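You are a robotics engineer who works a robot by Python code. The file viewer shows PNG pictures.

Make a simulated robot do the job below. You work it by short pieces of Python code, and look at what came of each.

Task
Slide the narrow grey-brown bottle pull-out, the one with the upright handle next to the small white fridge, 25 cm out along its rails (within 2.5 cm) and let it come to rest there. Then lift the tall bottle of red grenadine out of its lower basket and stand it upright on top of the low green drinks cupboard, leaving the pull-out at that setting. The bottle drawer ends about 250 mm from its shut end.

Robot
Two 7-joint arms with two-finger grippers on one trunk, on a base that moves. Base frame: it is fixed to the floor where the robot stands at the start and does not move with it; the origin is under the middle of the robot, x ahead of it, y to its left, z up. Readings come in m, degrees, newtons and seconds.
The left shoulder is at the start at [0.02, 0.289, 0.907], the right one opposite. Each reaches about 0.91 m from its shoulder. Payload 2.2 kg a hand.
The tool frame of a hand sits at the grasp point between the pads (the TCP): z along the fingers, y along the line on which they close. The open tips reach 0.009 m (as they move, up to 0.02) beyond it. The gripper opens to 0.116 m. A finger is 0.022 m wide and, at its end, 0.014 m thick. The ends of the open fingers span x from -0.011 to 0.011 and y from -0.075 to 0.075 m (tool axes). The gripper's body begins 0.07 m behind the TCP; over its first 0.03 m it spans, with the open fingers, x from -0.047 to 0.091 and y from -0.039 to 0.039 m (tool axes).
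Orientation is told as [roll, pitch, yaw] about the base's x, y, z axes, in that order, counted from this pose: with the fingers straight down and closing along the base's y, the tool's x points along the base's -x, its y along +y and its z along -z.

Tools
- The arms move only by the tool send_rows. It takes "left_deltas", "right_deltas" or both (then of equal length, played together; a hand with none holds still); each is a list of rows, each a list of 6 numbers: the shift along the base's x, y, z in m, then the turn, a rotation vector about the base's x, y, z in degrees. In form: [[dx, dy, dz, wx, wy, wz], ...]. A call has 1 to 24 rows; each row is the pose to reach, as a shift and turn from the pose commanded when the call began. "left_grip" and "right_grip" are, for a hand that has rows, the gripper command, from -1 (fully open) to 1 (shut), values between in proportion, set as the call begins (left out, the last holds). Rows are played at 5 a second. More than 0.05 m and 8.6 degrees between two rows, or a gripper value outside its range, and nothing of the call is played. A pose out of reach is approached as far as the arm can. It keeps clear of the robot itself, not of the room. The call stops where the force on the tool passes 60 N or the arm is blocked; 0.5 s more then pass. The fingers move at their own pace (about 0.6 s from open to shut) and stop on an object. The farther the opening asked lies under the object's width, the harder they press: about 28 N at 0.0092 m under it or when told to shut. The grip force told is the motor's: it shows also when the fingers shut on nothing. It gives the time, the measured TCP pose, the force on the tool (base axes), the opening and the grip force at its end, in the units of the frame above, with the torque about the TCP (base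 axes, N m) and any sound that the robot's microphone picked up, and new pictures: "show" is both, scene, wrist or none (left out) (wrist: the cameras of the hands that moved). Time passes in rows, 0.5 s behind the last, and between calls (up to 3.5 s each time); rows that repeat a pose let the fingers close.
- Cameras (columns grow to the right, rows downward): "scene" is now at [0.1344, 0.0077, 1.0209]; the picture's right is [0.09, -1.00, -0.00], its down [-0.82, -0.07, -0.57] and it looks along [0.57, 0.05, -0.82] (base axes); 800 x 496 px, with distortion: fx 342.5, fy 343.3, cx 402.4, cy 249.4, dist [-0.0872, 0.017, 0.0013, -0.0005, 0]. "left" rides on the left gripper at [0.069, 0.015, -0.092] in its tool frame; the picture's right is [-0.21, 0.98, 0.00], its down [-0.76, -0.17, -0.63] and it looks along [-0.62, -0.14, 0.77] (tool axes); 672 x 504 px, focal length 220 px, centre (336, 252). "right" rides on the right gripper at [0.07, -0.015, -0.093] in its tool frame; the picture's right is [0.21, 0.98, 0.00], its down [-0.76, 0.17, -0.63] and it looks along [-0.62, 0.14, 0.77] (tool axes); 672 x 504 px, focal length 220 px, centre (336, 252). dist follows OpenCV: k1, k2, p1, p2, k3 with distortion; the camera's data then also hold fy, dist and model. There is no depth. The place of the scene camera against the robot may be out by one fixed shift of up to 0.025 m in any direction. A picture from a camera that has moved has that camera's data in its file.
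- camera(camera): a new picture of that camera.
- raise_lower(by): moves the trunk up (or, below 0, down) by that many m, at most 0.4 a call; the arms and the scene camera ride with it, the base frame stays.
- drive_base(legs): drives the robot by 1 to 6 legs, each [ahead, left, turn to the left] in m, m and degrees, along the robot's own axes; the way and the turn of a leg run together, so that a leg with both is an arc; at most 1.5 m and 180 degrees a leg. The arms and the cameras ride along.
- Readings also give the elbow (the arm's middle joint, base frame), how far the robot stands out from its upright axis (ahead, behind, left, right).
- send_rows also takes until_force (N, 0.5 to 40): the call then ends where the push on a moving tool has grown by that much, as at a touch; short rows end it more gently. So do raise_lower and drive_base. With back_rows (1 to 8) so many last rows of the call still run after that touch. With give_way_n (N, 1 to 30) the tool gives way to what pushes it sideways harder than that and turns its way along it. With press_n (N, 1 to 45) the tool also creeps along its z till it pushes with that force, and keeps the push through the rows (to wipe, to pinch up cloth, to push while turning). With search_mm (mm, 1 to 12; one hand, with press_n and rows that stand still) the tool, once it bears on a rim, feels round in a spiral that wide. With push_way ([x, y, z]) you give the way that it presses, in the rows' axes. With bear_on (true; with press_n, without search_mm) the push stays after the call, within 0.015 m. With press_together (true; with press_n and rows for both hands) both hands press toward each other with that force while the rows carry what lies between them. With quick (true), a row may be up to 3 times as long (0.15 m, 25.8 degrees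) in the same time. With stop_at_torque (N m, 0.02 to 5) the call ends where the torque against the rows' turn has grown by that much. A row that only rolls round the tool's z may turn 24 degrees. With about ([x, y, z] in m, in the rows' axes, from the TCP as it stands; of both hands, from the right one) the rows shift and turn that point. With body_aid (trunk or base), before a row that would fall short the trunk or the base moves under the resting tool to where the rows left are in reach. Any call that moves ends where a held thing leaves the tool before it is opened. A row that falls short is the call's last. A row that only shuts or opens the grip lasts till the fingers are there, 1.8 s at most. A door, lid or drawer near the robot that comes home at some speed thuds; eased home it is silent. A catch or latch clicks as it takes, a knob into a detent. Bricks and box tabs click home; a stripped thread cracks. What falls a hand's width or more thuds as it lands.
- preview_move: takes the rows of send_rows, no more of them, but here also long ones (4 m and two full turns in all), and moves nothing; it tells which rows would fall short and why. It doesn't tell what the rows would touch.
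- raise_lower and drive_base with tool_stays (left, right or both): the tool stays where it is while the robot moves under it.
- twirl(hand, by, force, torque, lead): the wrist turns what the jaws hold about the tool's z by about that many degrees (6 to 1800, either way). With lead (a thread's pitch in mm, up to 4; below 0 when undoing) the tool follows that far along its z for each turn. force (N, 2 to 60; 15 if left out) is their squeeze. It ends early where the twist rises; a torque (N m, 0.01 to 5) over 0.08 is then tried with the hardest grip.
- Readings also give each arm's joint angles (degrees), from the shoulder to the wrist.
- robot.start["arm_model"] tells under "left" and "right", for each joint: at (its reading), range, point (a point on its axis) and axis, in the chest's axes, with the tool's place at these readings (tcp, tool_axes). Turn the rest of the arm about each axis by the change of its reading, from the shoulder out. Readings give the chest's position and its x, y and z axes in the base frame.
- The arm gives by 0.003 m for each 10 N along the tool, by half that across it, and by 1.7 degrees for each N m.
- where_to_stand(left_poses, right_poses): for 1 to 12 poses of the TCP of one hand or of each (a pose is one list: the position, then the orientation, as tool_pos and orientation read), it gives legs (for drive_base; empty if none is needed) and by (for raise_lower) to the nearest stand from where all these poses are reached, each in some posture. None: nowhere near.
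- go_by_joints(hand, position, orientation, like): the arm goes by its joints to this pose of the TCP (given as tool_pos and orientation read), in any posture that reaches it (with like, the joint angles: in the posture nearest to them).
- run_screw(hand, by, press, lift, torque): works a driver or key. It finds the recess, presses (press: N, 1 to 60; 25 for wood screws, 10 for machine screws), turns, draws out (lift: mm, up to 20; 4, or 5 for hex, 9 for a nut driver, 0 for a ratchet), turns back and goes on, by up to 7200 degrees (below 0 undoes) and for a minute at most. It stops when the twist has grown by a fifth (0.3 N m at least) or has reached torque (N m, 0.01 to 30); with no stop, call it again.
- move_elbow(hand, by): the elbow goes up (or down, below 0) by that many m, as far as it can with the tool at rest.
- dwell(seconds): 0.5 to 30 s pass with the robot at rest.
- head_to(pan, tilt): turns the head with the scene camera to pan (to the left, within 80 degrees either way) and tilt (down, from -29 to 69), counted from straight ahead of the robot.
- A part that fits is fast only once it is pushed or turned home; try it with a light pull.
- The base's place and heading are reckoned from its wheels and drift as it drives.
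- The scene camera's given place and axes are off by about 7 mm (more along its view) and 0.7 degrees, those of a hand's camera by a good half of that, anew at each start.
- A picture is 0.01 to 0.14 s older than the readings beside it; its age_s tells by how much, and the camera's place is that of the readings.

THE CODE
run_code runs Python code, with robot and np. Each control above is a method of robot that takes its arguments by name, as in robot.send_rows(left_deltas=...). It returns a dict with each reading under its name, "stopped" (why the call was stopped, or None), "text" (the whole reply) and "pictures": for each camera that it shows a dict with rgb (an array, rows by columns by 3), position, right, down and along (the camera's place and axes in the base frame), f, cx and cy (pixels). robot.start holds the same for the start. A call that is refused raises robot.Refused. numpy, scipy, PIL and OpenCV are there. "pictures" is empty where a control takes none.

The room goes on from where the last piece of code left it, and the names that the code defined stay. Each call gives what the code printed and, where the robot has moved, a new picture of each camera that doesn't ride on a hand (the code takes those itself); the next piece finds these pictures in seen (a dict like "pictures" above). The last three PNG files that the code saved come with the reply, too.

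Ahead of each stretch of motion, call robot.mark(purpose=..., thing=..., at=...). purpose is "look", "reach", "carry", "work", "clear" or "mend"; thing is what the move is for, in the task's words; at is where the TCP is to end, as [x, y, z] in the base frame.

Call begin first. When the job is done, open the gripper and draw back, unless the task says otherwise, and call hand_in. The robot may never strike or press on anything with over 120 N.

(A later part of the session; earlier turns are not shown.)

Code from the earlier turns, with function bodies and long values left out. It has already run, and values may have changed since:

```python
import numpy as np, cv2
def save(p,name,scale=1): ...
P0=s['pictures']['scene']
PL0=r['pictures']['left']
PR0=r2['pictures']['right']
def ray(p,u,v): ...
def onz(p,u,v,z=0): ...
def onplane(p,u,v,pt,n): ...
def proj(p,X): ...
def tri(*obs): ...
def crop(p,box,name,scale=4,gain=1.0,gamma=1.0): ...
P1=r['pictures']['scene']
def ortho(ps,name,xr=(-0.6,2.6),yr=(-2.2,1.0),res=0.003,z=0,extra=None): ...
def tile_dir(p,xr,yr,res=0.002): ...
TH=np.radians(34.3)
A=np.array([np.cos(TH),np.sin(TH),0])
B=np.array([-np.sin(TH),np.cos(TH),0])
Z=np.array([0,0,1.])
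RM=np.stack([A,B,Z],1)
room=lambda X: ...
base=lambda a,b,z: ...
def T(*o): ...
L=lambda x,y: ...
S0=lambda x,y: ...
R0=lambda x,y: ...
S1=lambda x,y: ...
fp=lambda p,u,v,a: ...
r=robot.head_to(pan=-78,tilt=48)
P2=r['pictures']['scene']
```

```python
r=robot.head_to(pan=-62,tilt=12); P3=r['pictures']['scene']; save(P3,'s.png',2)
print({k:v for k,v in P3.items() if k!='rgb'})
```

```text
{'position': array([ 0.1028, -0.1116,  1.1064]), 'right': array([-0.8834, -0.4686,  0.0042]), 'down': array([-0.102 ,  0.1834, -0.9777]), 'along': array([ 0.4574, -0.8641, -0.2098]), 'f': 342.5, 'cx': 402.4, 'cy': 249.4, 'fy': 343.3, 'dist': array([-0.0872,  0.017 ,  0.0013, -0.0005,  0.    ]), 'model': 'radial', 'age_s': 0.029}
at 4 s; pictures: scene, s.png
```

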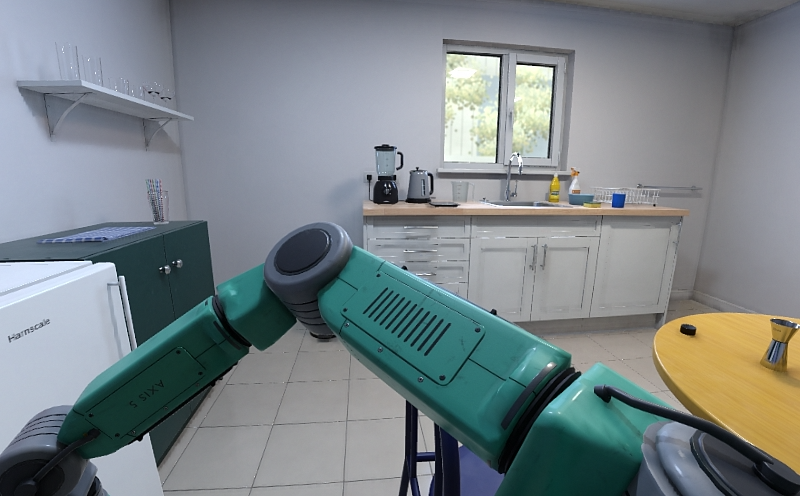

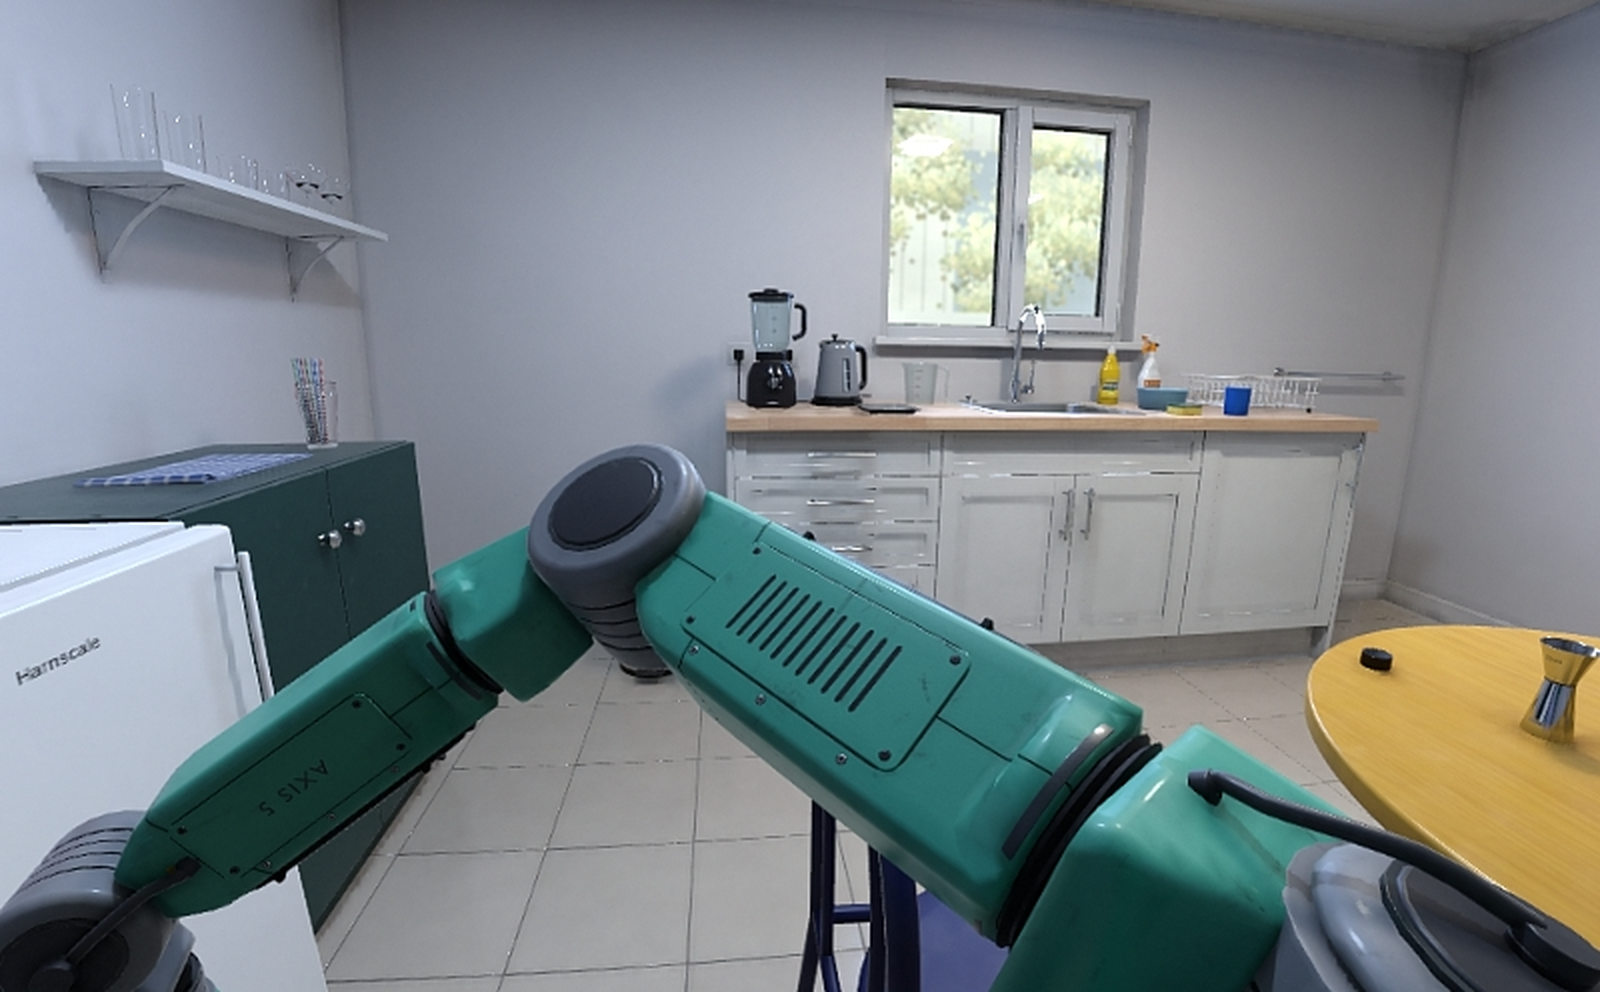

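```python
bp=lambda p,u,v,b: room(onplane(p,u,v,B*b,B))
print('near leg',[bp(P0,u,v,-0.46) for u,v in [(555,446),(680,446),(798,432)]])
print('far leg',[bp(P0,u,v,-0.856) for u,v in [(650,370),(720,352),(798,331)]],[bp(P1,u,v,-0.856) for u,v in [(640,492),(690,442),(730,380),(765,322)]])
print('P3',[bp(P3,u,v,-0.856) for u,v in [(410,402),(408,460)]],[bp(P3,u,v,-0.46) for u,v in [(445,430),(450,490)]])
for z in (0.75,):
  print('table',[room(onz(P3,u,v,z)) for u,v in [(654,345),(690,412),(700,314),(790,320)]])
print('cam',room(P3['position']),room(P2['position']))
print([bp(P3,u,v,b) for u,v in [(470,292)] for b in (-0.46,-0.66)],[bp(P2,470,13,b) for b in (-0.46,-0.66)])
print('green',T((P1,527,132),(P3,207,221)), fp(P3,207,221,0.83), fp(P3,115,263,0.71),fp(P1,459,156,0.71))
print('shelf',T((P1,532,25),(P3,194,118)),T((P1,410,2),(P3,17,83)))
print('wheel',[onz(P0,u,v,0.08) for u,v in [(335,410),(319,440),(490,424),(504,450)]])
crop(P3,(380,250,560,496),'c0.png',4,gamma=0.7); crop(P2,(380,0,560,60),'c1.png',6); crop(P0,(260,380,560,496),'c2.png',4,gamma=0.7)
```

```text
near leg [array([-0.0226, -0.46  , -0.0005]), array([-0.0676, -0.46  ,  0.4448]), array([-0.0704, -0.46  ,  0.6334])]
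far leg [array([-0.0221, -0.856 ,  0.0003]), array([-0.0544, -0.856 ,  0.2491]), array([-0.0758, -0.856 ,  0.4302])] [array([-0.0386, -0.856 ,  0.188 ]), array([-0.0699, -0.856 ,  0.4118]), array([-0.074 , -0.856 ,  0.5976]), array([-0.0764, -0.856 ,  0.7349])]
P3 [array([-0.0772, -0.856 ,  0.581 ]), array([-0.074 , -0.856 ,  0.4087])] [array([-0.0607, -0.46  ,  0.8366]), array([-0.0704, -0.46  ,  0.7501])]
table [array([-0.61  , -0.7465,  0.75  ]), array([-0.4844, -0.5368,  0.75  ]), array([-0.892, -0.884,  0.75 ]), array([-1.1116, -0.8088,  0.75  ])]
cam [ 0.022  -0.1501  1.1064] [-0.0027 -0.1184  1.0327]
[array([-0.0799, -0.46  ,  0.9954]), array([-0.1457, -0.66  ,  0.9238])] [array([-0.2175, -0.46  ,  0.9461]), array([-0.3432, -0.66  ,  0.8954])]
green (array([ 0.8465, -1.9914,  0.8792]), array([0.0028, 0.0028])) [ 0.83   -1.953   0.8866] [ 0.71   -1.0911  0.8816] [ 0.71   -1.0885  0.8795]
shelf (array([ 1.0912, -2.4863,  1.4758]), array([0.0037, 0.0037])) (array([ 1.2544, -1.4894,  1.45  ]), array([0.0024, 0.0024]))
wheel [array([0.2716, 0.1945, 0.08  ]), array([0.1982, 0.2208, 0.08  ]), array([ 0.2727, -0.2008,  0.08  ]), array([ 0.2156, -0.2332,  0.08  ])]
at 4 s; pictures: c0.png, c1.png, c2.png
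```

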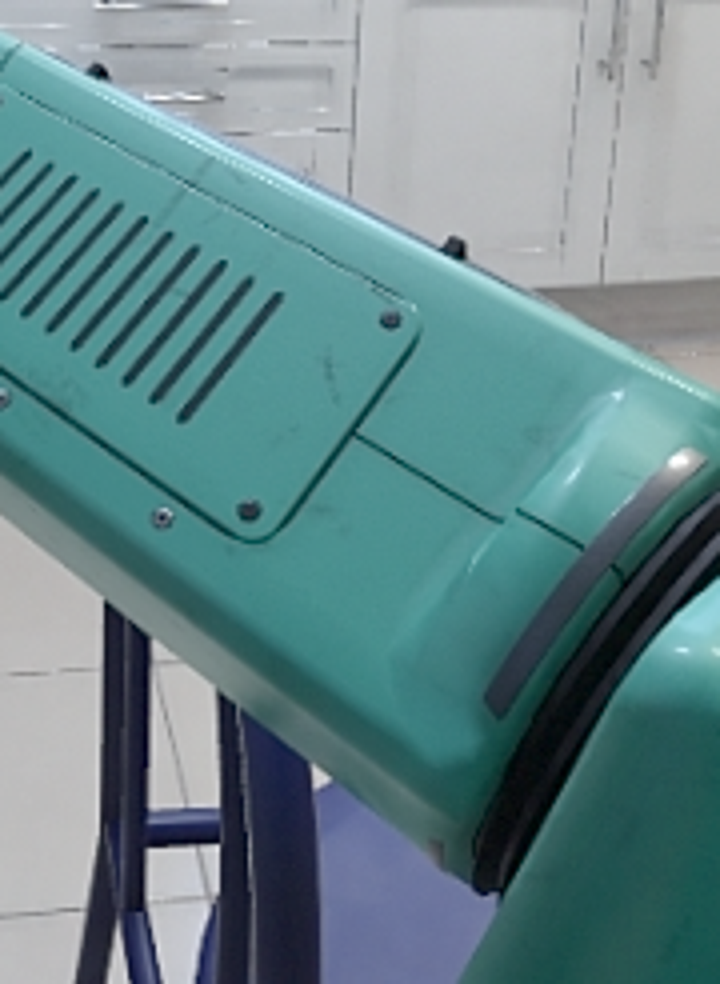

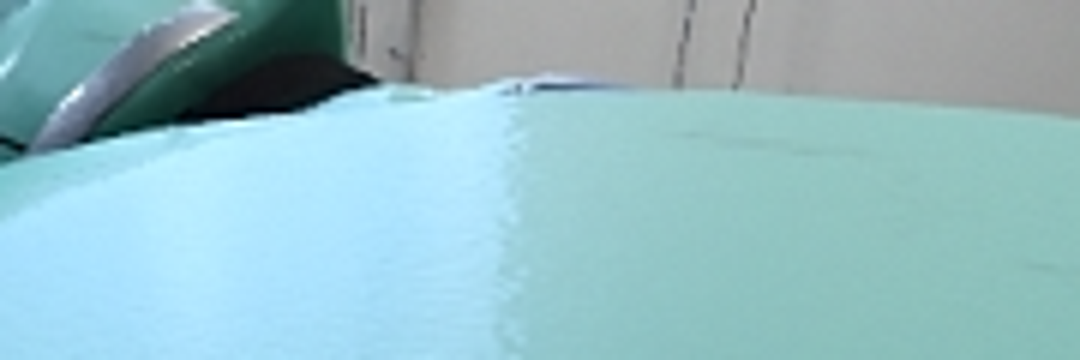

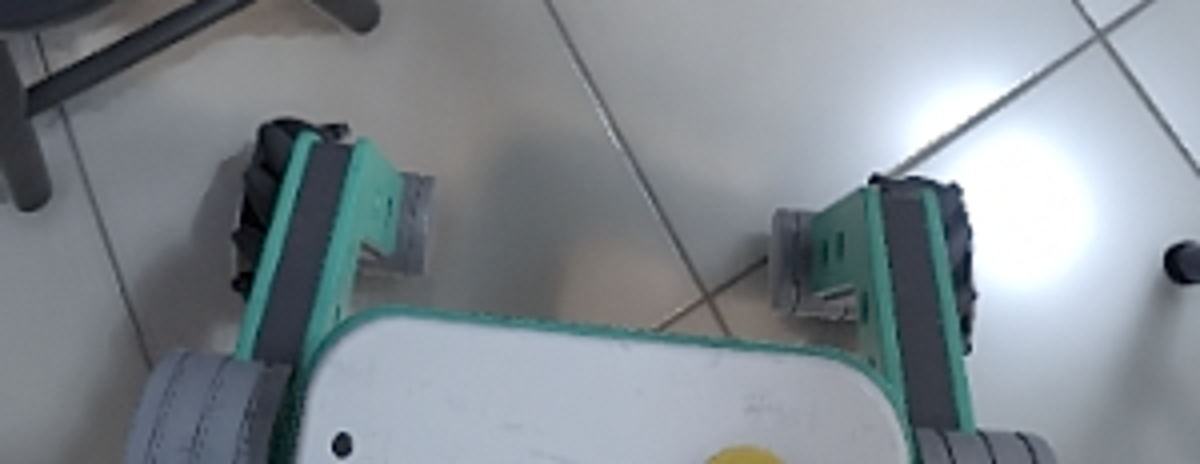

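```python
crop(P0,(200,280,380,450),'c0.png',6,gamma=0.6); crop(P0,(440,400,600,496),'c1.png',7,gamma=0.7); crop(PR0,(470,0,672,210),'c2.png',5,gamma=0.7)
print(onz(PR0,502,44,0.005),onz(PL0,33,152,0.01),onz(PL0,42,12,0.01))
print('orchid',tri((P0,245.5,179),(P1,89,479)))
for z in (0.3,0.35,0.4,0.45): print(z,room(onz(P0,267,343,z)),np.linalg.norm(onz(P0,215,345,z)-onz(P0,319,335,z))/2)
```

```text
[0.3616 0.1759 0.005 ] [ 0.478  -0.6933  0.01  ] [ 0.2591 -0.3753  0.01  ]
orchid (array([0.4305, 0.2341, 0.7232]), [0.00018083153635637417, 0.00018083153635637062])
0.3 [0.4802 0.0674 0.3   ] 0.11557221549605787
0.35 [0.4549 0.058  0.35  ] 0.1075563869833614
0.4 [0.4296 0.0485 0.4   ] 0.09954055847066491
0.45 [0.4043 0.039  0.45  ] 0.09152472995796844
at 4 s; pictures: c0.png, c1.png, c2.png
```

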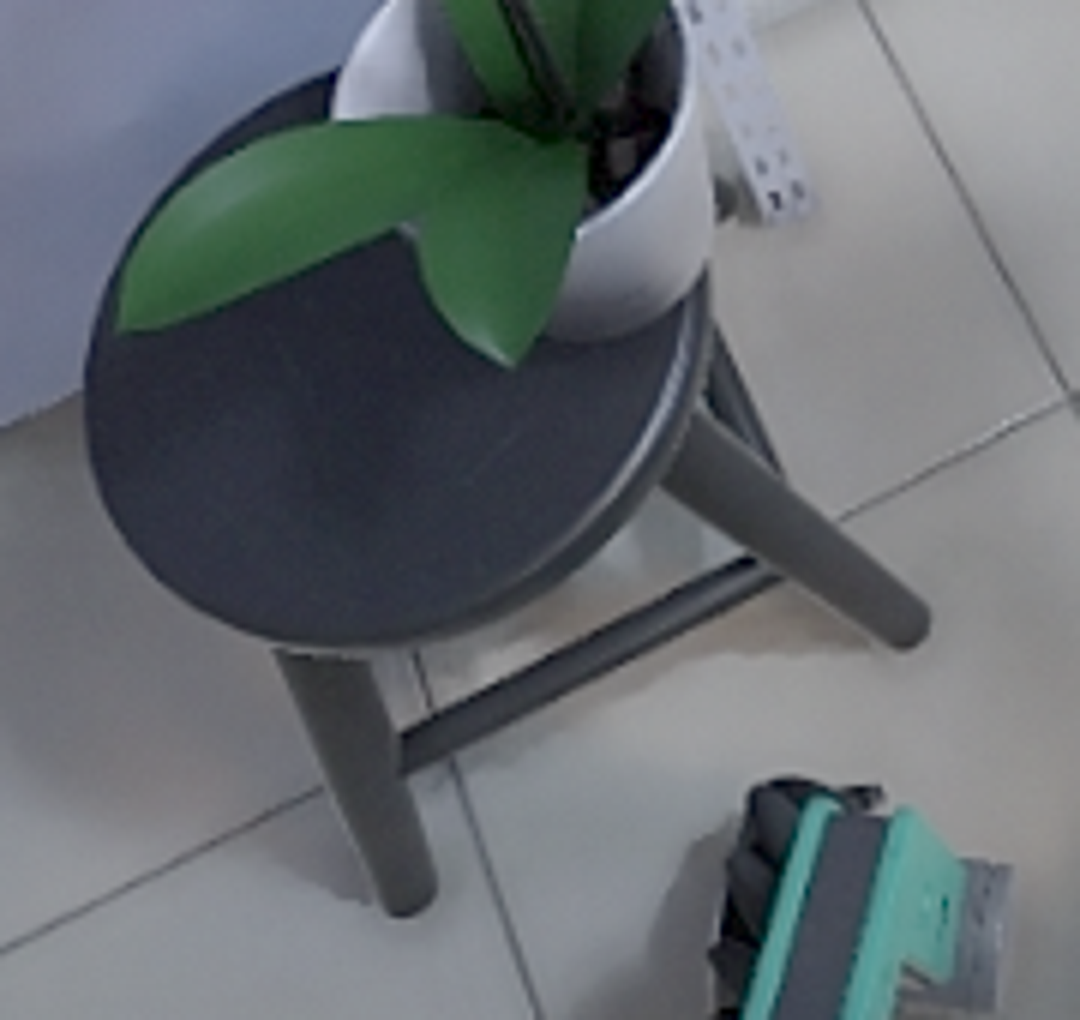

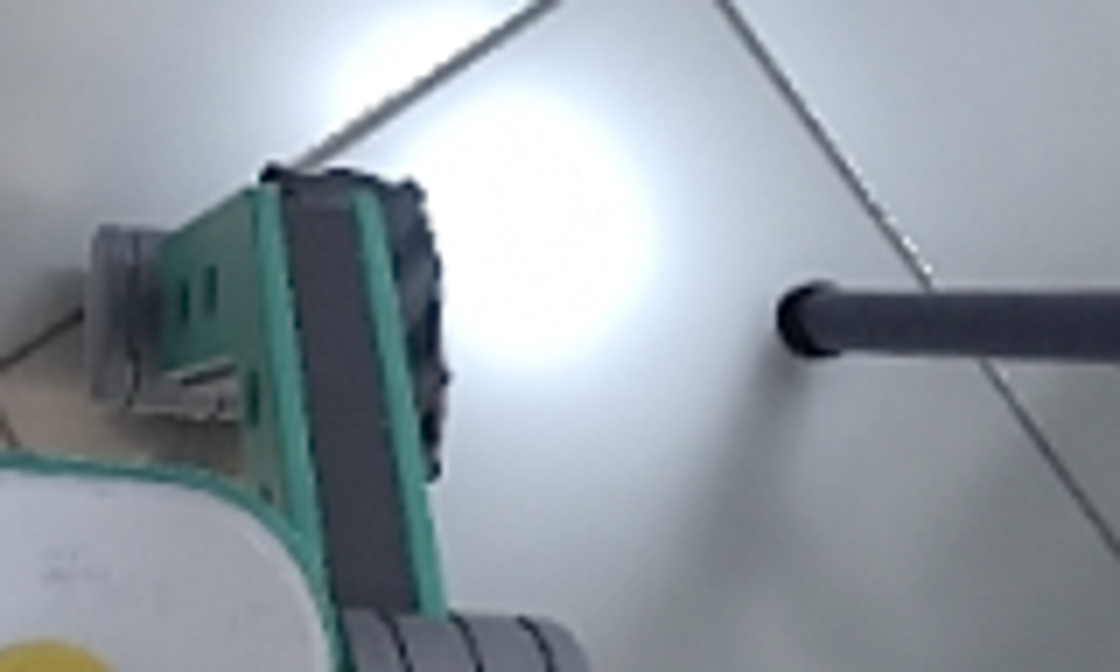

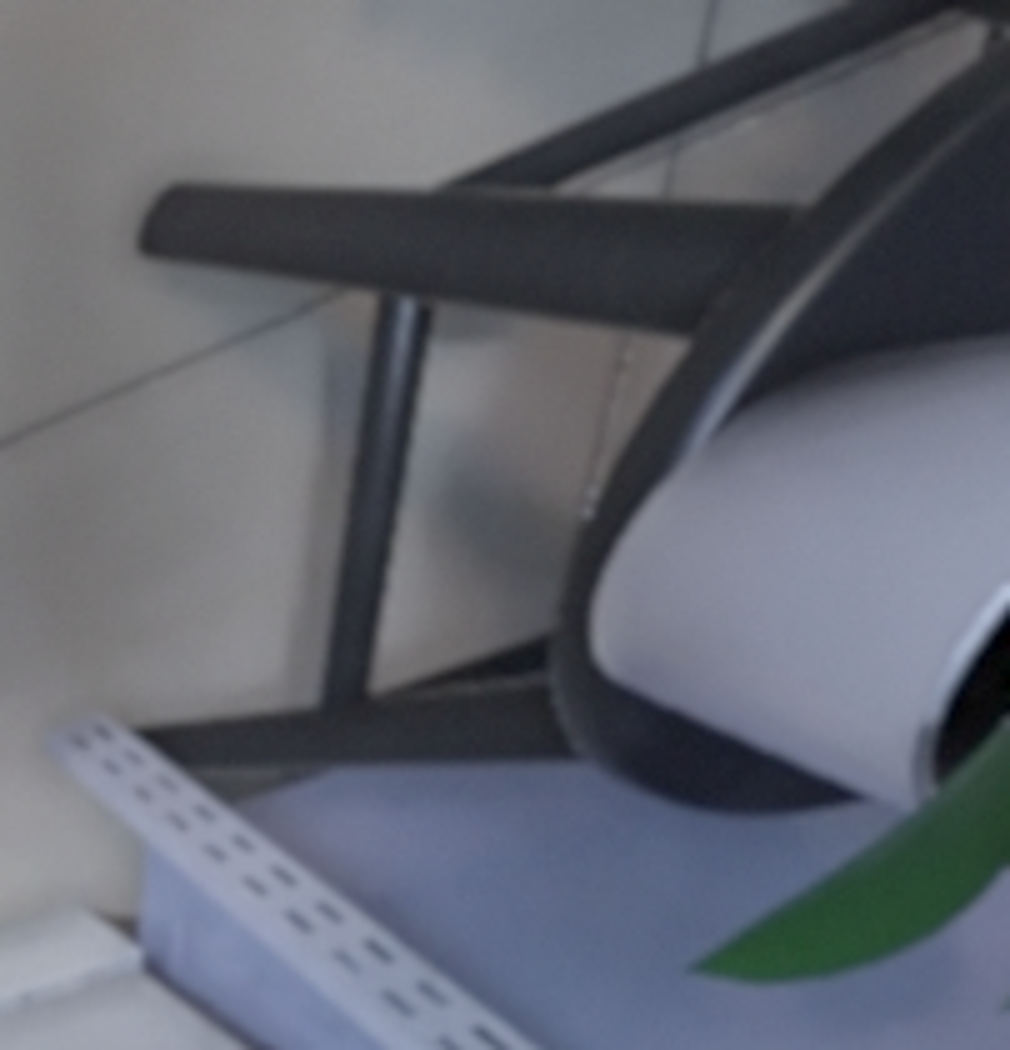

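```python
from scipy.spatial.transform import Rotation as Rot
from scipy.optimize import minimize, least_squares
sl=onz(P0,200+905/6,280+622/6); cl=onz(P0,440+810/7,400+321/7)
print('stool leg',sl,'edge',onz(P0,200+931/6,280+625/6),'chair leg',cl,'edge',onz(P0,440+777/7,400+318/7),np.linalg.norm(sl-cl))
for z in (0.06,0.1,0.13): print('wheel z',z,onz(P0,200+710/6,280+955/6,z),onz(P0,440+447/7,400+376/7,z))
for z in (0.2,0.25,0.3): print('hip z',z,onz(P0,260+127/4,380+445/4,z),onz(P0,260+1055/4,380+460/4,z))
print('front',onz(P0,200+790/6,280+778/6,0.075),onz(P0,440+300/7,400+166/7,0.075))
print('far stool leg',room(onz(P0,200+730/6,280+200/6)),'strip',room(onz(P0,200+812/6,280+212/6)),T((P0,200+812/6,280+212/6),(PR0,470+50/5,735/5)))
print('leaf tip',T((P0,330,249),(PR0,470+690/5,968/5)))
AM=robot.start['arm_model']
def fk(hand,q):
    m=AM[hand]; R=np.eye(3); t=np.zeros(3); pts=[]
    for i in range(7):
        p=np.array(m['point'][i]); ax=np.array(m['axis'][i]); ax=ax/np.linalg.norm(ax)
        pts.append(R@p+t)
        Ri=Rot.from_rotvec(ax*np.radians(q[i]-m['at'][i])).as_matrix()
        t=R@(p-Ri@p)+t; R=R@Ri
    return R@np.array(m['tcp'])+t, R@np.array(m['tool_axes']).T, np.array(pts)
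R00=np.diag([-1.,1,-1])
def ori2R(o): return Rot.from_euler('xyz',o,degrees=True).as_matrix()@R00
def R2ori(R): return Rot.from_matrix(R@R00.T).as_euler('xyz',degrees=True)
print(fk('left',AM['left']['at']))
print(fk('left',[0,0,0,0,0,0,0]),fk('right',[0,0,0,0,0,0,0]))
pv=robot.preview_move(left_deltas=[[-0.25,0,0,0,0,0]],right_deltas=[[-0.28,-0.08,-0.1,0,0,0]]); print(pv)
```

```text
stool leg [0.3585 0.1783 0.    ] edge [0.3584 0.1656 0.    ] chair leg [ 0.2409 -0.3946  0.    ] edge [ 0.2413 -0.3818  0.    ] 0.5847823048070322
wheel z 0.06 [0.2012 0.2274 0.06  ] [ 0.2089 -0.2376  0.06  ]
wheel z 0.1 [0.1985 0.2183 0.1   ] [ 0.2058 -0.2274  0.1   ]
wheel z 0.13 [0.1964 0.2114 0.13  ] [ 0.2035 -0.2197  0.13  ]
hip z 0.2 [0.09   0.2293 0.2   ] [ 0.1248 -0.2387  0.2   ]
hip z 0.25 [0.0927 0.2158 0.25  ] [ 0.1254 -0.2237  0.25  ]
hip z 0.3 [0.0954 0.2023 0.3   ] [ 0.126  -0.2087  0.3   ]
front [0.2722 0.2042 0.075 ] [ 0.2728 -0.1838  0.075 ]
far stool leg [ 0.6431 -0.0635  0.    ] strip [ 0.6152 -0.0998  0.    ] (array([ 0.6193, -0.0998, -0.004 ]), array([0.002, 0.002]))
leaf tip (array([ 0.5581, -0.1371,  0.4187]), array([0.0003, 0.0003]))
(array([ 0.5555,  0.2027, -0.2914]), array([[-1.    ,  0.0002,  0.0093],
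       [ 0.0002,  1.    , -0.0004],
       [-0.0093, -0.0004, -1.    ]]), array([[ 0.0153,  0.2161,  0.001 ],
       [ 0.0153,  0.289 ,  0.001 ],
       [ 0.1072,  0.2809,  0.0595],
       [ 0.3377,  0.2571,  0.1698],
       [ 0.4241,  0.2383,  0.101 ],
       [ 0.5536,  0.2028, -0.0838],
       [ 0.5541,  0.2028, -0.1388]]))
(array([ 0.0199,  0.2886, -0.9066]), array([[-1.    , -0.0002,  0.0051],
       [-0.0002,  1.    , -0.0004],
       [-0.0051, -0.0004, -1.    ]]), array([[ 0.0153,  0.2161,  0.001 ],
       [ 0.0153,  0.289 ,  0.0009],
       [ 0.0158,  0.289 , -0.1083],
       [-0.0141,  0.2888, -0.3632],
       [ 0.0178,  0.2888, -0.4706],
       [ 0.0189,  0.2887, -0.699 ],
       [ 0.0192,  0.2887, -0.754 ]])) (array([ 0.02  , -0.2887, -0.9065]), array([[-1.    , -0.    ,  0.005 ],
       [-0.    ,  1.    , -0.0005],
       [-0.005 , -0.0005, -1.    ]]), array([[ 0.0153, -0.2152,  0.0012],
       [ 0.0154, -0.2881,  0.0012],
       [ 0.0159, -0.2882, -0.108 ],
       [-0.0141, -0.2883, -0.363 ],
       [ 0.0177, -0.2884, -0.4705],
       [ 0.0189, -0.2885, -0.6989],
       [ 0.0191, -0.2886, -0.7539]]))
{'stopped': None, 'text': 'every row is in reach', 'every row is in reach': '', 'pictures': {}}
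at 4 s; pictures: scene
```

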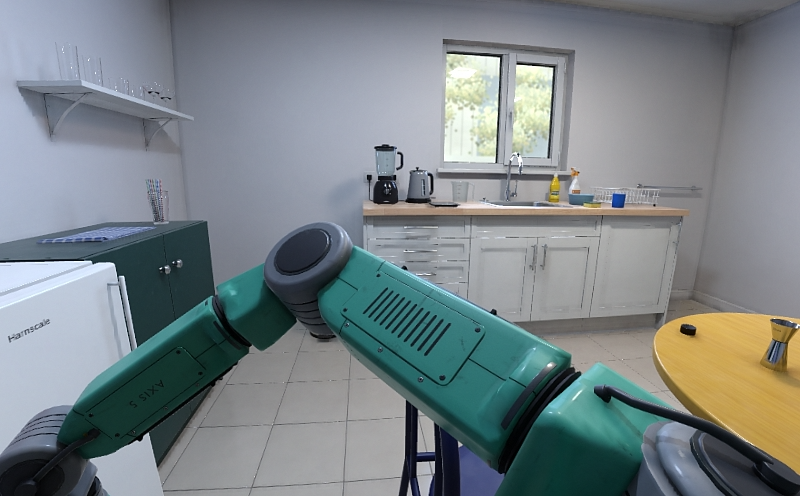

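```python
print('box',room(onz(P1,251,196,0.885)),room(onz(P1,385,165,0.885)),room(onz(P1,201,176,0.885)),fp(P1,242,142,0.77))
print('straws',room(onz(P1,489,130,0.88)),room(onz(P3,161,223,0.88)),'towel',[room(onz(P1,u,v,0.882)) for u,v in [(406,133),(450,138),(486,131),(445,127)]])
print('fridge handle',bp(P1,463,168,-1.05),bp(P3,121,277,-1.05))
def step(pose,leg,t=1.0):
    x,y,h=pose; u,v,w=leg[0]*t,leg[1]*t,np.radians(leg[2])*t
    if abs(w)<1e-6: dx,dy=u,v
    else: dx=(u*np.sin(w)-v*(1-np.cos(w)))/w; dy=(u*(1-np.cos(w))+v*np.sin(w))/w
    return np.array([x+dx*np.cos(h)-dy*np.sin(h),y+dx*np.sin(h)+dy*np.cos(h),h+w])
def seg(p,q,n): return [(*(np.array(p)+(np.array(q)-p)*t),0) for t in np.linspace(0,1,n)]
slr=room(sl+[0,0.005,0]); clr=room(cl+[0.004,0.005,0]); print(slr,clr)
OB=np.array([(slr[0],slr[1],0.014),(0.395,0.2,0.014),(clr[0],clr[1],0.014),(-0.016,-0.852,0.014),(0.617,-0.1,0.005),(0.56,-0.137,0.005),(0.727,-0.446,0.006),(0.728,-0.214,0),(0.67,-1.05,0.008),(-0.4,-0.852,0.014),(-0.4,-0.46,0.014)]+seg((0.71,-0.535),(0.71,-1.09),30)+seg((0.71,-1.09),(0.83,-1.09),6)+seg((0.83,-1.1),(0.83,-2.0),40)+seg((-0.05,-0.46),(-0.05,-0.85),15))
def clear(pose):
    x,y,h=pose; d=OB[:,:2]-[x,y]; u=d@[np.cos(h),np.sin(h)]; v=d@[-np.sin(h),np.cos(h)]
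    du=np.maximum(u-0.28,-0.311-u); dv=abs(v)-0.232
    c=np.hypot(np.maximum(du,0),np.maximum(dv,0))+np.minimum(np.maximum(du,dv),0)-OB[:,2]
    return c
def path(p0,legs,n=25):
    out=[];p=np.array(p0)
    for l in legs:
        out+=[step(p,l,t) for t in np.linspace(0,1,n)[1:]]; p=out[-1]
    return np.array(out)
p0=np.array([*room([-0.0022,-0.0013,0])[:2],np.radians(-34.4)])
def mk(x): return [[x[0],x[1],x[2]*100],[x[3],x[4],x[5]*100],[x[6],x[7],x[8]*100]]
def cost(x):
    P=path(p0,mk(x)); c=np.array([clear(p).min() for p in P]); e=P[-1]
    return np.log(np.exp(-c*150).sum())/150+5*((e[0]-0.355)**2+0.1*(e[1]+0.62)**2+(e[2]+np.pi/2)**2)+0.02*(x[4]**2+x[7]**2)
res=minimize(cost,[0.1,-0.07,-0.1,0.25,0,-0.15,0.35,0,-0.3],method='Nelder-Mead',options=dict(maxiter=2500,xatol=1e-4,fatol=1e-6))
legs=mk(res.x); print(np.array(legs))
P=path(p0,legs)
for p in P[3::4]: c=clear(p); print(p[:2],round(np.degrees(p[2]),1),c.min().round(3),c.argmin(),c[[0,2]])
```

```text
box [ 0.7738 -0.4158  0.885 ] [ 0.7709 -0.8045  0.885 ] [ 1.0525 -0.4202  0.885 ] [ 0.77   -0.4149  0.9912]
straws [ 1.0162 -1.881   0.88  ] [ 1.0728 -1.9623  0.88  ] towel [array([ 1.2323, -1.4401,  0.882 ]), array([ 0.9704, -1.4296,  0.882 ]), array([ 0.9945, -1.8058,  0.882 ]), array([ 1.26  , -1.8167,  0.882 ])]
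fridge handle [ 0.6691 -1.05    0.8523] [ 0.6704 -1.05    0.8531]
[ 0.3995 -0.0507  0.    ] [-0.0172 -0.4598  0.    ]
[[ -1.2095   0.054   31.1695]
 [  1.7954   0.013  -59.6533]
 [  0.129   -0.0033 -27.1502]]
[-0.1691  0.114 ] -29.2 0.193 1 [0.2826 0.2216]
[-0.3452  0.2123] -24.0 0.37 2 [0.4933 0.3703]
[-0.5296  0.2942] -18.8 0.434 10 [0.6966 0.5347]
[-0.7206  0.3592] -13.6 0.524 10 [0.891  0.7032]
[-0.9166  0.4065] -8.4 0.642 10 [1.0752 0.8725]
[-1.1162  0.4359] -3.2 0.775 10 [1.2579 1.0412]
[-0.8201  0.3954] -13.2 0.586 10 [0.9951 0.7983]
[-0.5354  0.3044] -23.1 0.428 10 [0.7052 0.5501]
[-0.2707  0.1656] -33.1 0.291 1 [0.3857 0.3   ]
[-0.034  -0.0168] -43.0 0.058 0 [0.0576 0.0736]
[ 0.1677 -0.2373] -52.9 0.036 2 [0.0514 0.0357]
[ 0.3283 -0.4894] -62.9 0.043 0 [0.0426 0.0481]
[ 0.3368 -0.5091] -67.4 0.052 18 [0.0743 0.0619]
[ 0.3438 -0.5295] -71.9 0.059 21 [0.113  0.0756]
[ 0.3491 -0.5503] -76.5 0.07 23 [0.149 0.089]
[ 0.3528 -0.5715] -81.0 0.085 25 [0.1821 0.1019]
[ 0.3548 -0.5929] -85.5 0.102 28 [0.2121 0.1144]
[ 0.3551 -0.6144] -90.0 0.123 11 [0.2388 0.1264]
at 4 s; pictures: none, as the robot has not moved
```

```python
def mk(x): return [[x[3*i],x[3*i+1],x[3*i+2]*100] for i in range(len(x)//3)]
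def cost(x):
    P=path(p0,mk(x),16); c=np.array([clear(p) for p in P]); e=P[-1]
    return np.log(np.exp(-c*200).sum())/200+5*((e[0]-0.355)**2+0.1*(e[1]+0.7)**2+(e[2]+np.pi/2)**2)+0.01*sum(np.hypot(l[0],l[1]) for l in mk(x))
res=minimize(cost,[0.05,-0.06,-0.1,0.25,0,-0.05,0.25,0,-0.15,0.2,0,-0.25],method='SLSQP',bounds=[(0,0.15),(-0.1,0.1),(-0.3,0)]+[(0.1,0.5),(-0.08,0.08),(-0.4,0)]*3,options=dict(maxiter=150,ftol=1e-8))
legs=mk(res.x); print(np.array(legs))
P=path(p0,legs)
for p in P[3::4]: c=clear(p); print(p[:2],round(np.degrees(p[2]),1),c.min().round(3),c.argmin(),c[[0,2]])
for h in (20,30,40,50):
    best=[]
    for a in np.arange(0.2,0.42,0.01):
        for b in np.arange(-1.25,-0.85,0.01):
            if clear([a,b,np.radians(h)]).min()>0.075:
                sh=step([a,b,np.radians(h)],[0.02,0.289,0])[:2]
                best.append((np.hypot(*(sh-[0.727,-0.446])),a,b,*sh))
    print(h,np.array(min(best)))
```

```text
[[  0.      -0.0549  -8.3978]
 [  0.399    0.0009  -0.6916]
 [  0.287   -0.08   -29.3987]
 [  0.1      0.0028 -17.1123]]
[-0.0078 -0.0073] -35.8 0.062 0 [0.0617 0.1265]
[-0.0133 -0.0147] -37.2 0.056 0 [0.0565 0.111 ]
[-0.0189 -0.0219] -38.6 0.051 0 [0.0512 0.0952]
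[-0.0247 -0.029 ] -40.0 0.05 0 [0.0496 0.0793]
[-0.0307 -0.0359] -41.4 0.053 0 [0.0528 0.0638]
[-0.0368 -0.0427] -42.8 0.049 2 [0.0602 0.0493]
[ 0.0121 -0.0878] -42.9 0.045 0 [0.045  0.0464]
[ 0.0608 -0.1331] -43.0 0.045 0 [0.0453 0.0461]
[ 0.1095 -0.1784] -43.1 0.045 0 [0.0455 0.046 ]
[ 0.1581 -0.2238] -43.3 0.046 0 [0.0455 0.046 ]
[ 0.2066 -0.2693] -43.4 0.045 0 [0.0454 0.0462]
[ 0.2549 -0.3149] -43.5 0.045 0 [0.0452 0.0464]
[ 0.2786 -0.3586] -48.4 0.042 2 [0.0488 0.0424]
[ 0.2985 -0.4041] -53.3 0.04 2 [0.0462 0.0404]
[ 0.3144 -0.4511] -58.2 0.037 0 [0.0374 0.0404]
[ 0.3262 -0.4993] -63.1 0.042 2 [0.0527 0.0424]
[ 0.3339 -0.5483] -68.0 0.046 2 [0.1128 0.0463]
[ 0.3373 -0.5979] -72.9 0.052 2 [0.1797 0.0522]
[ 0.3423 -0.6138] -75.7 0.065 2 [0.2067 0.0645]
[ 0.3465 -0.6299] -78.6 0.077 2 [0.2323 0.0768]
[ 0.3498 -0.6463] -81.4 0.089 2 [0.2566 0.0892]
[ 0.3523 -0.6627] -84.3 0.099 31 [0.2794 0.1015]
[ 0.354  -0.6793] -87.1 0.111 33 [0.3006 0.1139]
[ 0.3549 -0.696 ] -90.0 0.103 8 [0.3203 0.1261]
20 [ 0.631   0.3    -1.1     0.22   -0.8216]
30 [ 0.6967  0.26   -1.07    0.1328 -0.8097]
40 [ 0.7758  0.28   -1.15    0.1096 -0.9158]
50 [ 0.7629  0.27   -1.02    0.0615 -0.8189]
at 4 s; pictures: none, as the robot has not moved
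```

```python
def brief(r):
    for k in ['stopped','time_s','left_tool_pos','left_orientation','left_contact_force','left_moment','left_opening','left_gripper_force','left_joint angles','left_elbow','right_tool_pos','right_joint angles','right_elbow','trunk travel left (down, up)','robot x, y, heading','stands out','chest position']:
        print(k,r.get(k))
    known=set(robot.start.keys())
    for k in r:
        if k not in known: print('  *',k,r[k])
def ease(n):
    t=np.linspace(0,1,n+1)[1:]; return 0.5*t+0.5*(3*t*t-2*t**3)
Hd=base(0.727,-0.444,0.375)
robot.mark(purpose='reach',thing='upright handle of the bottle pull-out',at=[float(x) for x in Hd])
robot.head_to(pan=-5,tilt=60)
r=robot.raise_lower(by=0.36); brief(r)
r=robot.send_rows(left_deltas=[[-0.15*t,0,0.04*t,0,0,0] for t in ease(5)],show='scene'); brief(r)
P4=r['pictures']['scene']; save(P4,'s.png',2)
```

```text
stopped None
time_s 11.1
left_tool_pos [0.5607, 0.2021, 0.9671]
left_orientation [0.2, 0.1, 0.0]
left_contact_force [-0.8, 0.5, 0.9]
left_moment [-0.01, 0.0, -0.02]
left_opening 0.1144
left_gripper_force 0.1
left_joint angles [122.3, -4.3, 8.8, 87.3, -9.1, -35.3, 15.8]
left_elbow [0.3422, 0.257, 1.4343]
right_tool_pos [0.5627, -0.1714, 0.9678]
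right_joint angles [105.8, 20.3, 50.5, 85.6, 110.1, 58.8, -125.6]
right_elbow [0.3672, -0.3924, 1.3444]
trunk travel left (down, up) [-0.411, 0.079]
robot x, y, heading [-0.0022, -0.0013, -0.1]
stands out [0.618, 0.311, 0.349, 0.476]
chest position [0.0064, -0.0009, 1.2672]
stopped None
time_s 13.2
left_tool_pos [0.4109, 0.2023, 1.0113]
left_orientation [0.2, 0.1, 0.0]
left_contact_force [-0.5, -0.1, 0.3]
left_moment [0.02, -0.03, 0.0]
left_opening 0.1144
left_gripper_force 0.0
left_joint angles [140.8, -6.0, 10.9, 121.2, -7.3, -19.2, 19.1]
left_elbow [0.2728, 0.2456, 1.527]
right_tool_pos [0.5629, -0.1718, 0.968]
right_joint angles [105.8, 20.3, 50.6, 85.5, 110.2, 58.8, -125.7]
right_elbow [0.3672, -0.3924, 1.3444]
trunk travel left (down, up) [-0.411, 0.079]
robot x, y, heading [-0.0022, -0.0013, -0.1]
stands out [0.618, 0.312, 0.351, 0.476]
chest position [0.0054, -0.0008, 1.2658]
  * left joints allow a turn about the tool's z of [240.0, -80.0]
at 13 s; pictures: scene, s.png
```

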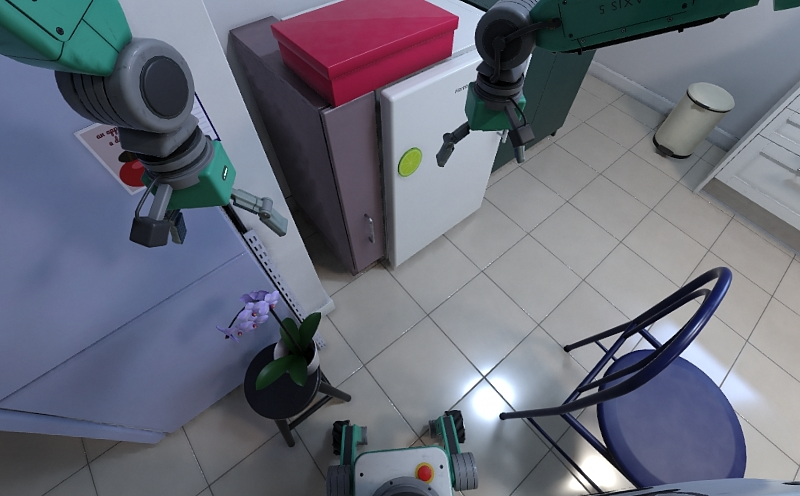

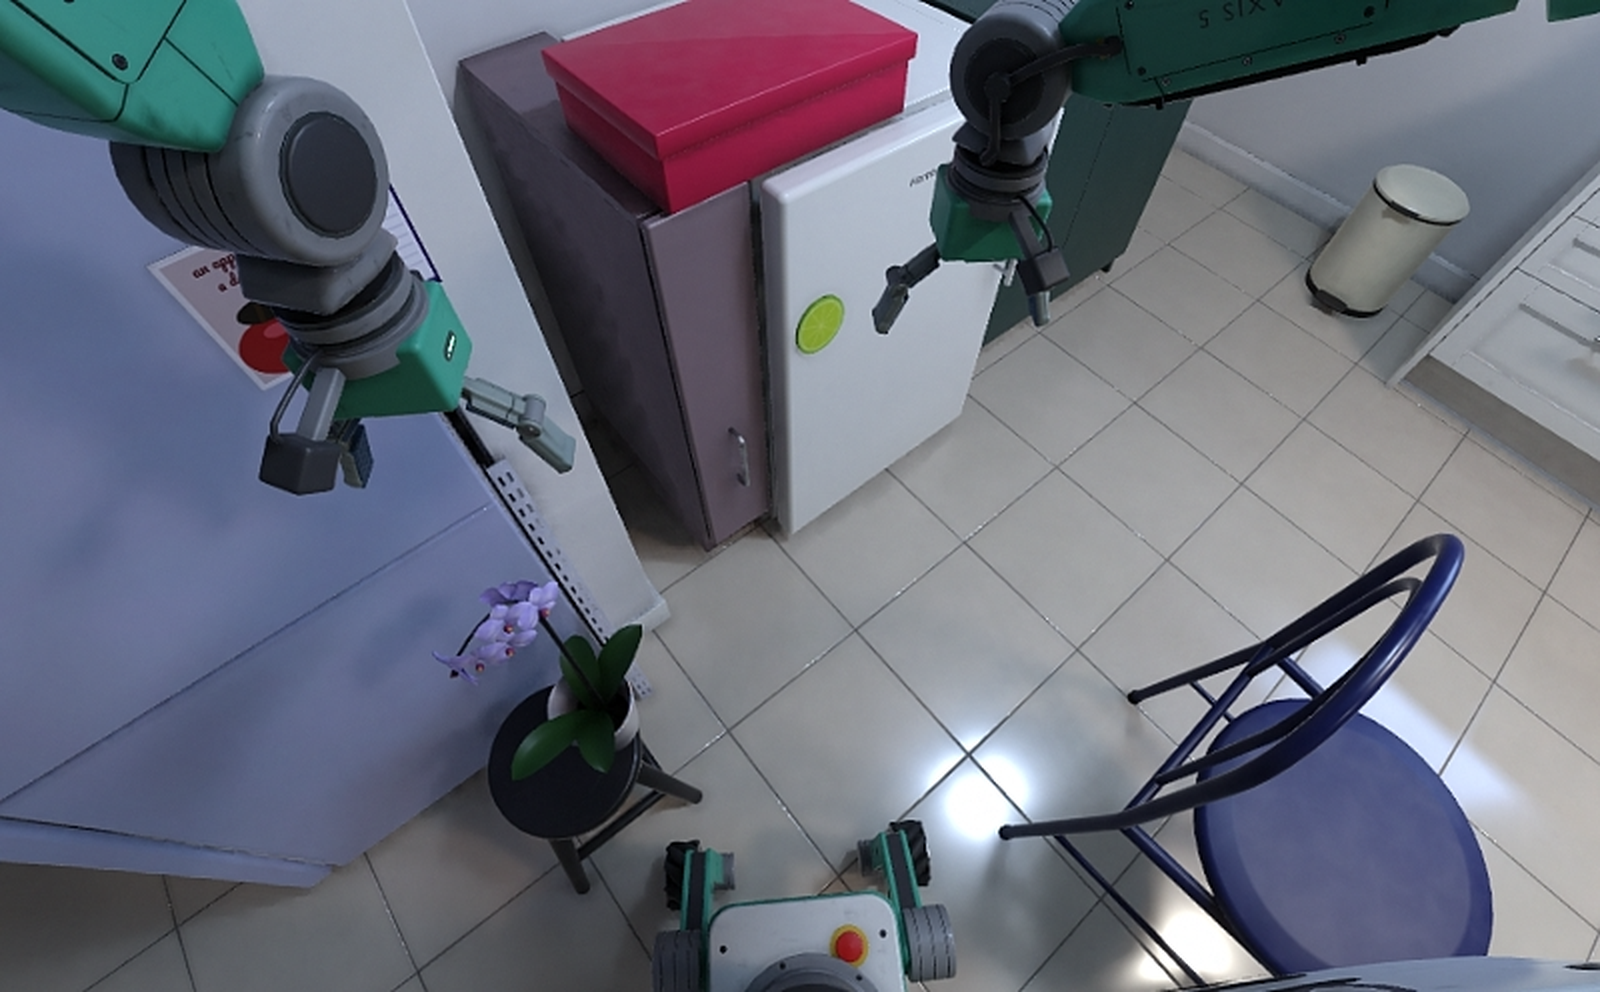

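```python
print('legs',onz(P4,347,398),onz(P4,503,416))
for z in (0.1,): print('wheel',onz(P4,332,440,z),onz(P4,465.5,433,z))
for z in (0.2,0.25,0.3): print('hip',z,onz(P4,326.5,483,z),onz(P4,478,475,z))
print('chair top',[fp(P4,u,v,-0.07) for u,v in [(722,272),(712,305),(690,335),(660,365)]])
r=robot.drive_base(legs=[[0.0,-0.052,-8.5],[0.25,0,-0.3]]); brief(r)
P5=r['pictures']['scene']; save(P5,'s.png',2)
def rpose(r):
    x,y,h=r['robot x, y, heading']; return np.array([*room([x,y,0])[:2],np.radians(h)-TH])
print(rpose(r),path(p0,[[0.0,-0.052,-8.5],[0.25,0,-0.3]])[-1],clear(rpose(r))[[0,2]])
```

```text
legs [0.3598 0.1824 0.    ] [ 0.2425 -0.3934  0.    ]
wheel [0.2128 0.2203 0.1   ] [ 0.1953 -0.227   0.1   ]
hip 0.2 [0.092  0.2181 0.2   ] [ 0.0734 -0.2276  0.2   ]
hip 0.25 [0.0937 0.2085 0.25  ] [ 0.0759 -0.2183  0.25  ]
hip 0.3 [0.0954 0.1988 0.3   ] [ 0.0784 -0.209   0.3   ]
chair top [array([-0.07  , -0.7847,  0.8034]), array([-0.07  , -0.6367,  0.8563]), array([-0.07  , -0.5574,  0.8506]), array([-0.07  , -0.4951,  0.8181])]
stopped None
time_s 16.1
left_tool_pos [0.6812, 0.0468, 1.0101]
left_orientation [0.1, 0.3, -8.9]
left_contact_force [0.9, -0.5, 0.1]
left_moment [-0.02, 0.04, -0.01]
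left_opening 0.1144
left_gripper_force 0.0
left_joint angles [140.9, -6.0, 11.0, 121.2, -7.3, -19.3, 19.2]
left_elbow [0.5484, 0.1088, 1.5239]
right_tool_pos [0.772, -0.346, 0.9684]
right_joint angles [105.8, 20.3, 50.6, 85.4, 110.2, 58.9, -125.7]
right_elbow [0.5379, -0.534, 1.3453]
trunk travel left (down, up) [-0.41, 0.08]
robot x, y, heading [0.2404, -0.0886, -8.6]
stands out [0.619, 0.306, 0.351, 0.476]
chest position [0.2479, -0.0917, 1.2667]
[ 0.1487 -0.2087 -0.7487] [ 0.1477 -0.2111 -0.754 ] [0.0405 0.0509]
at 16 s; pictures: scene, s.png
```

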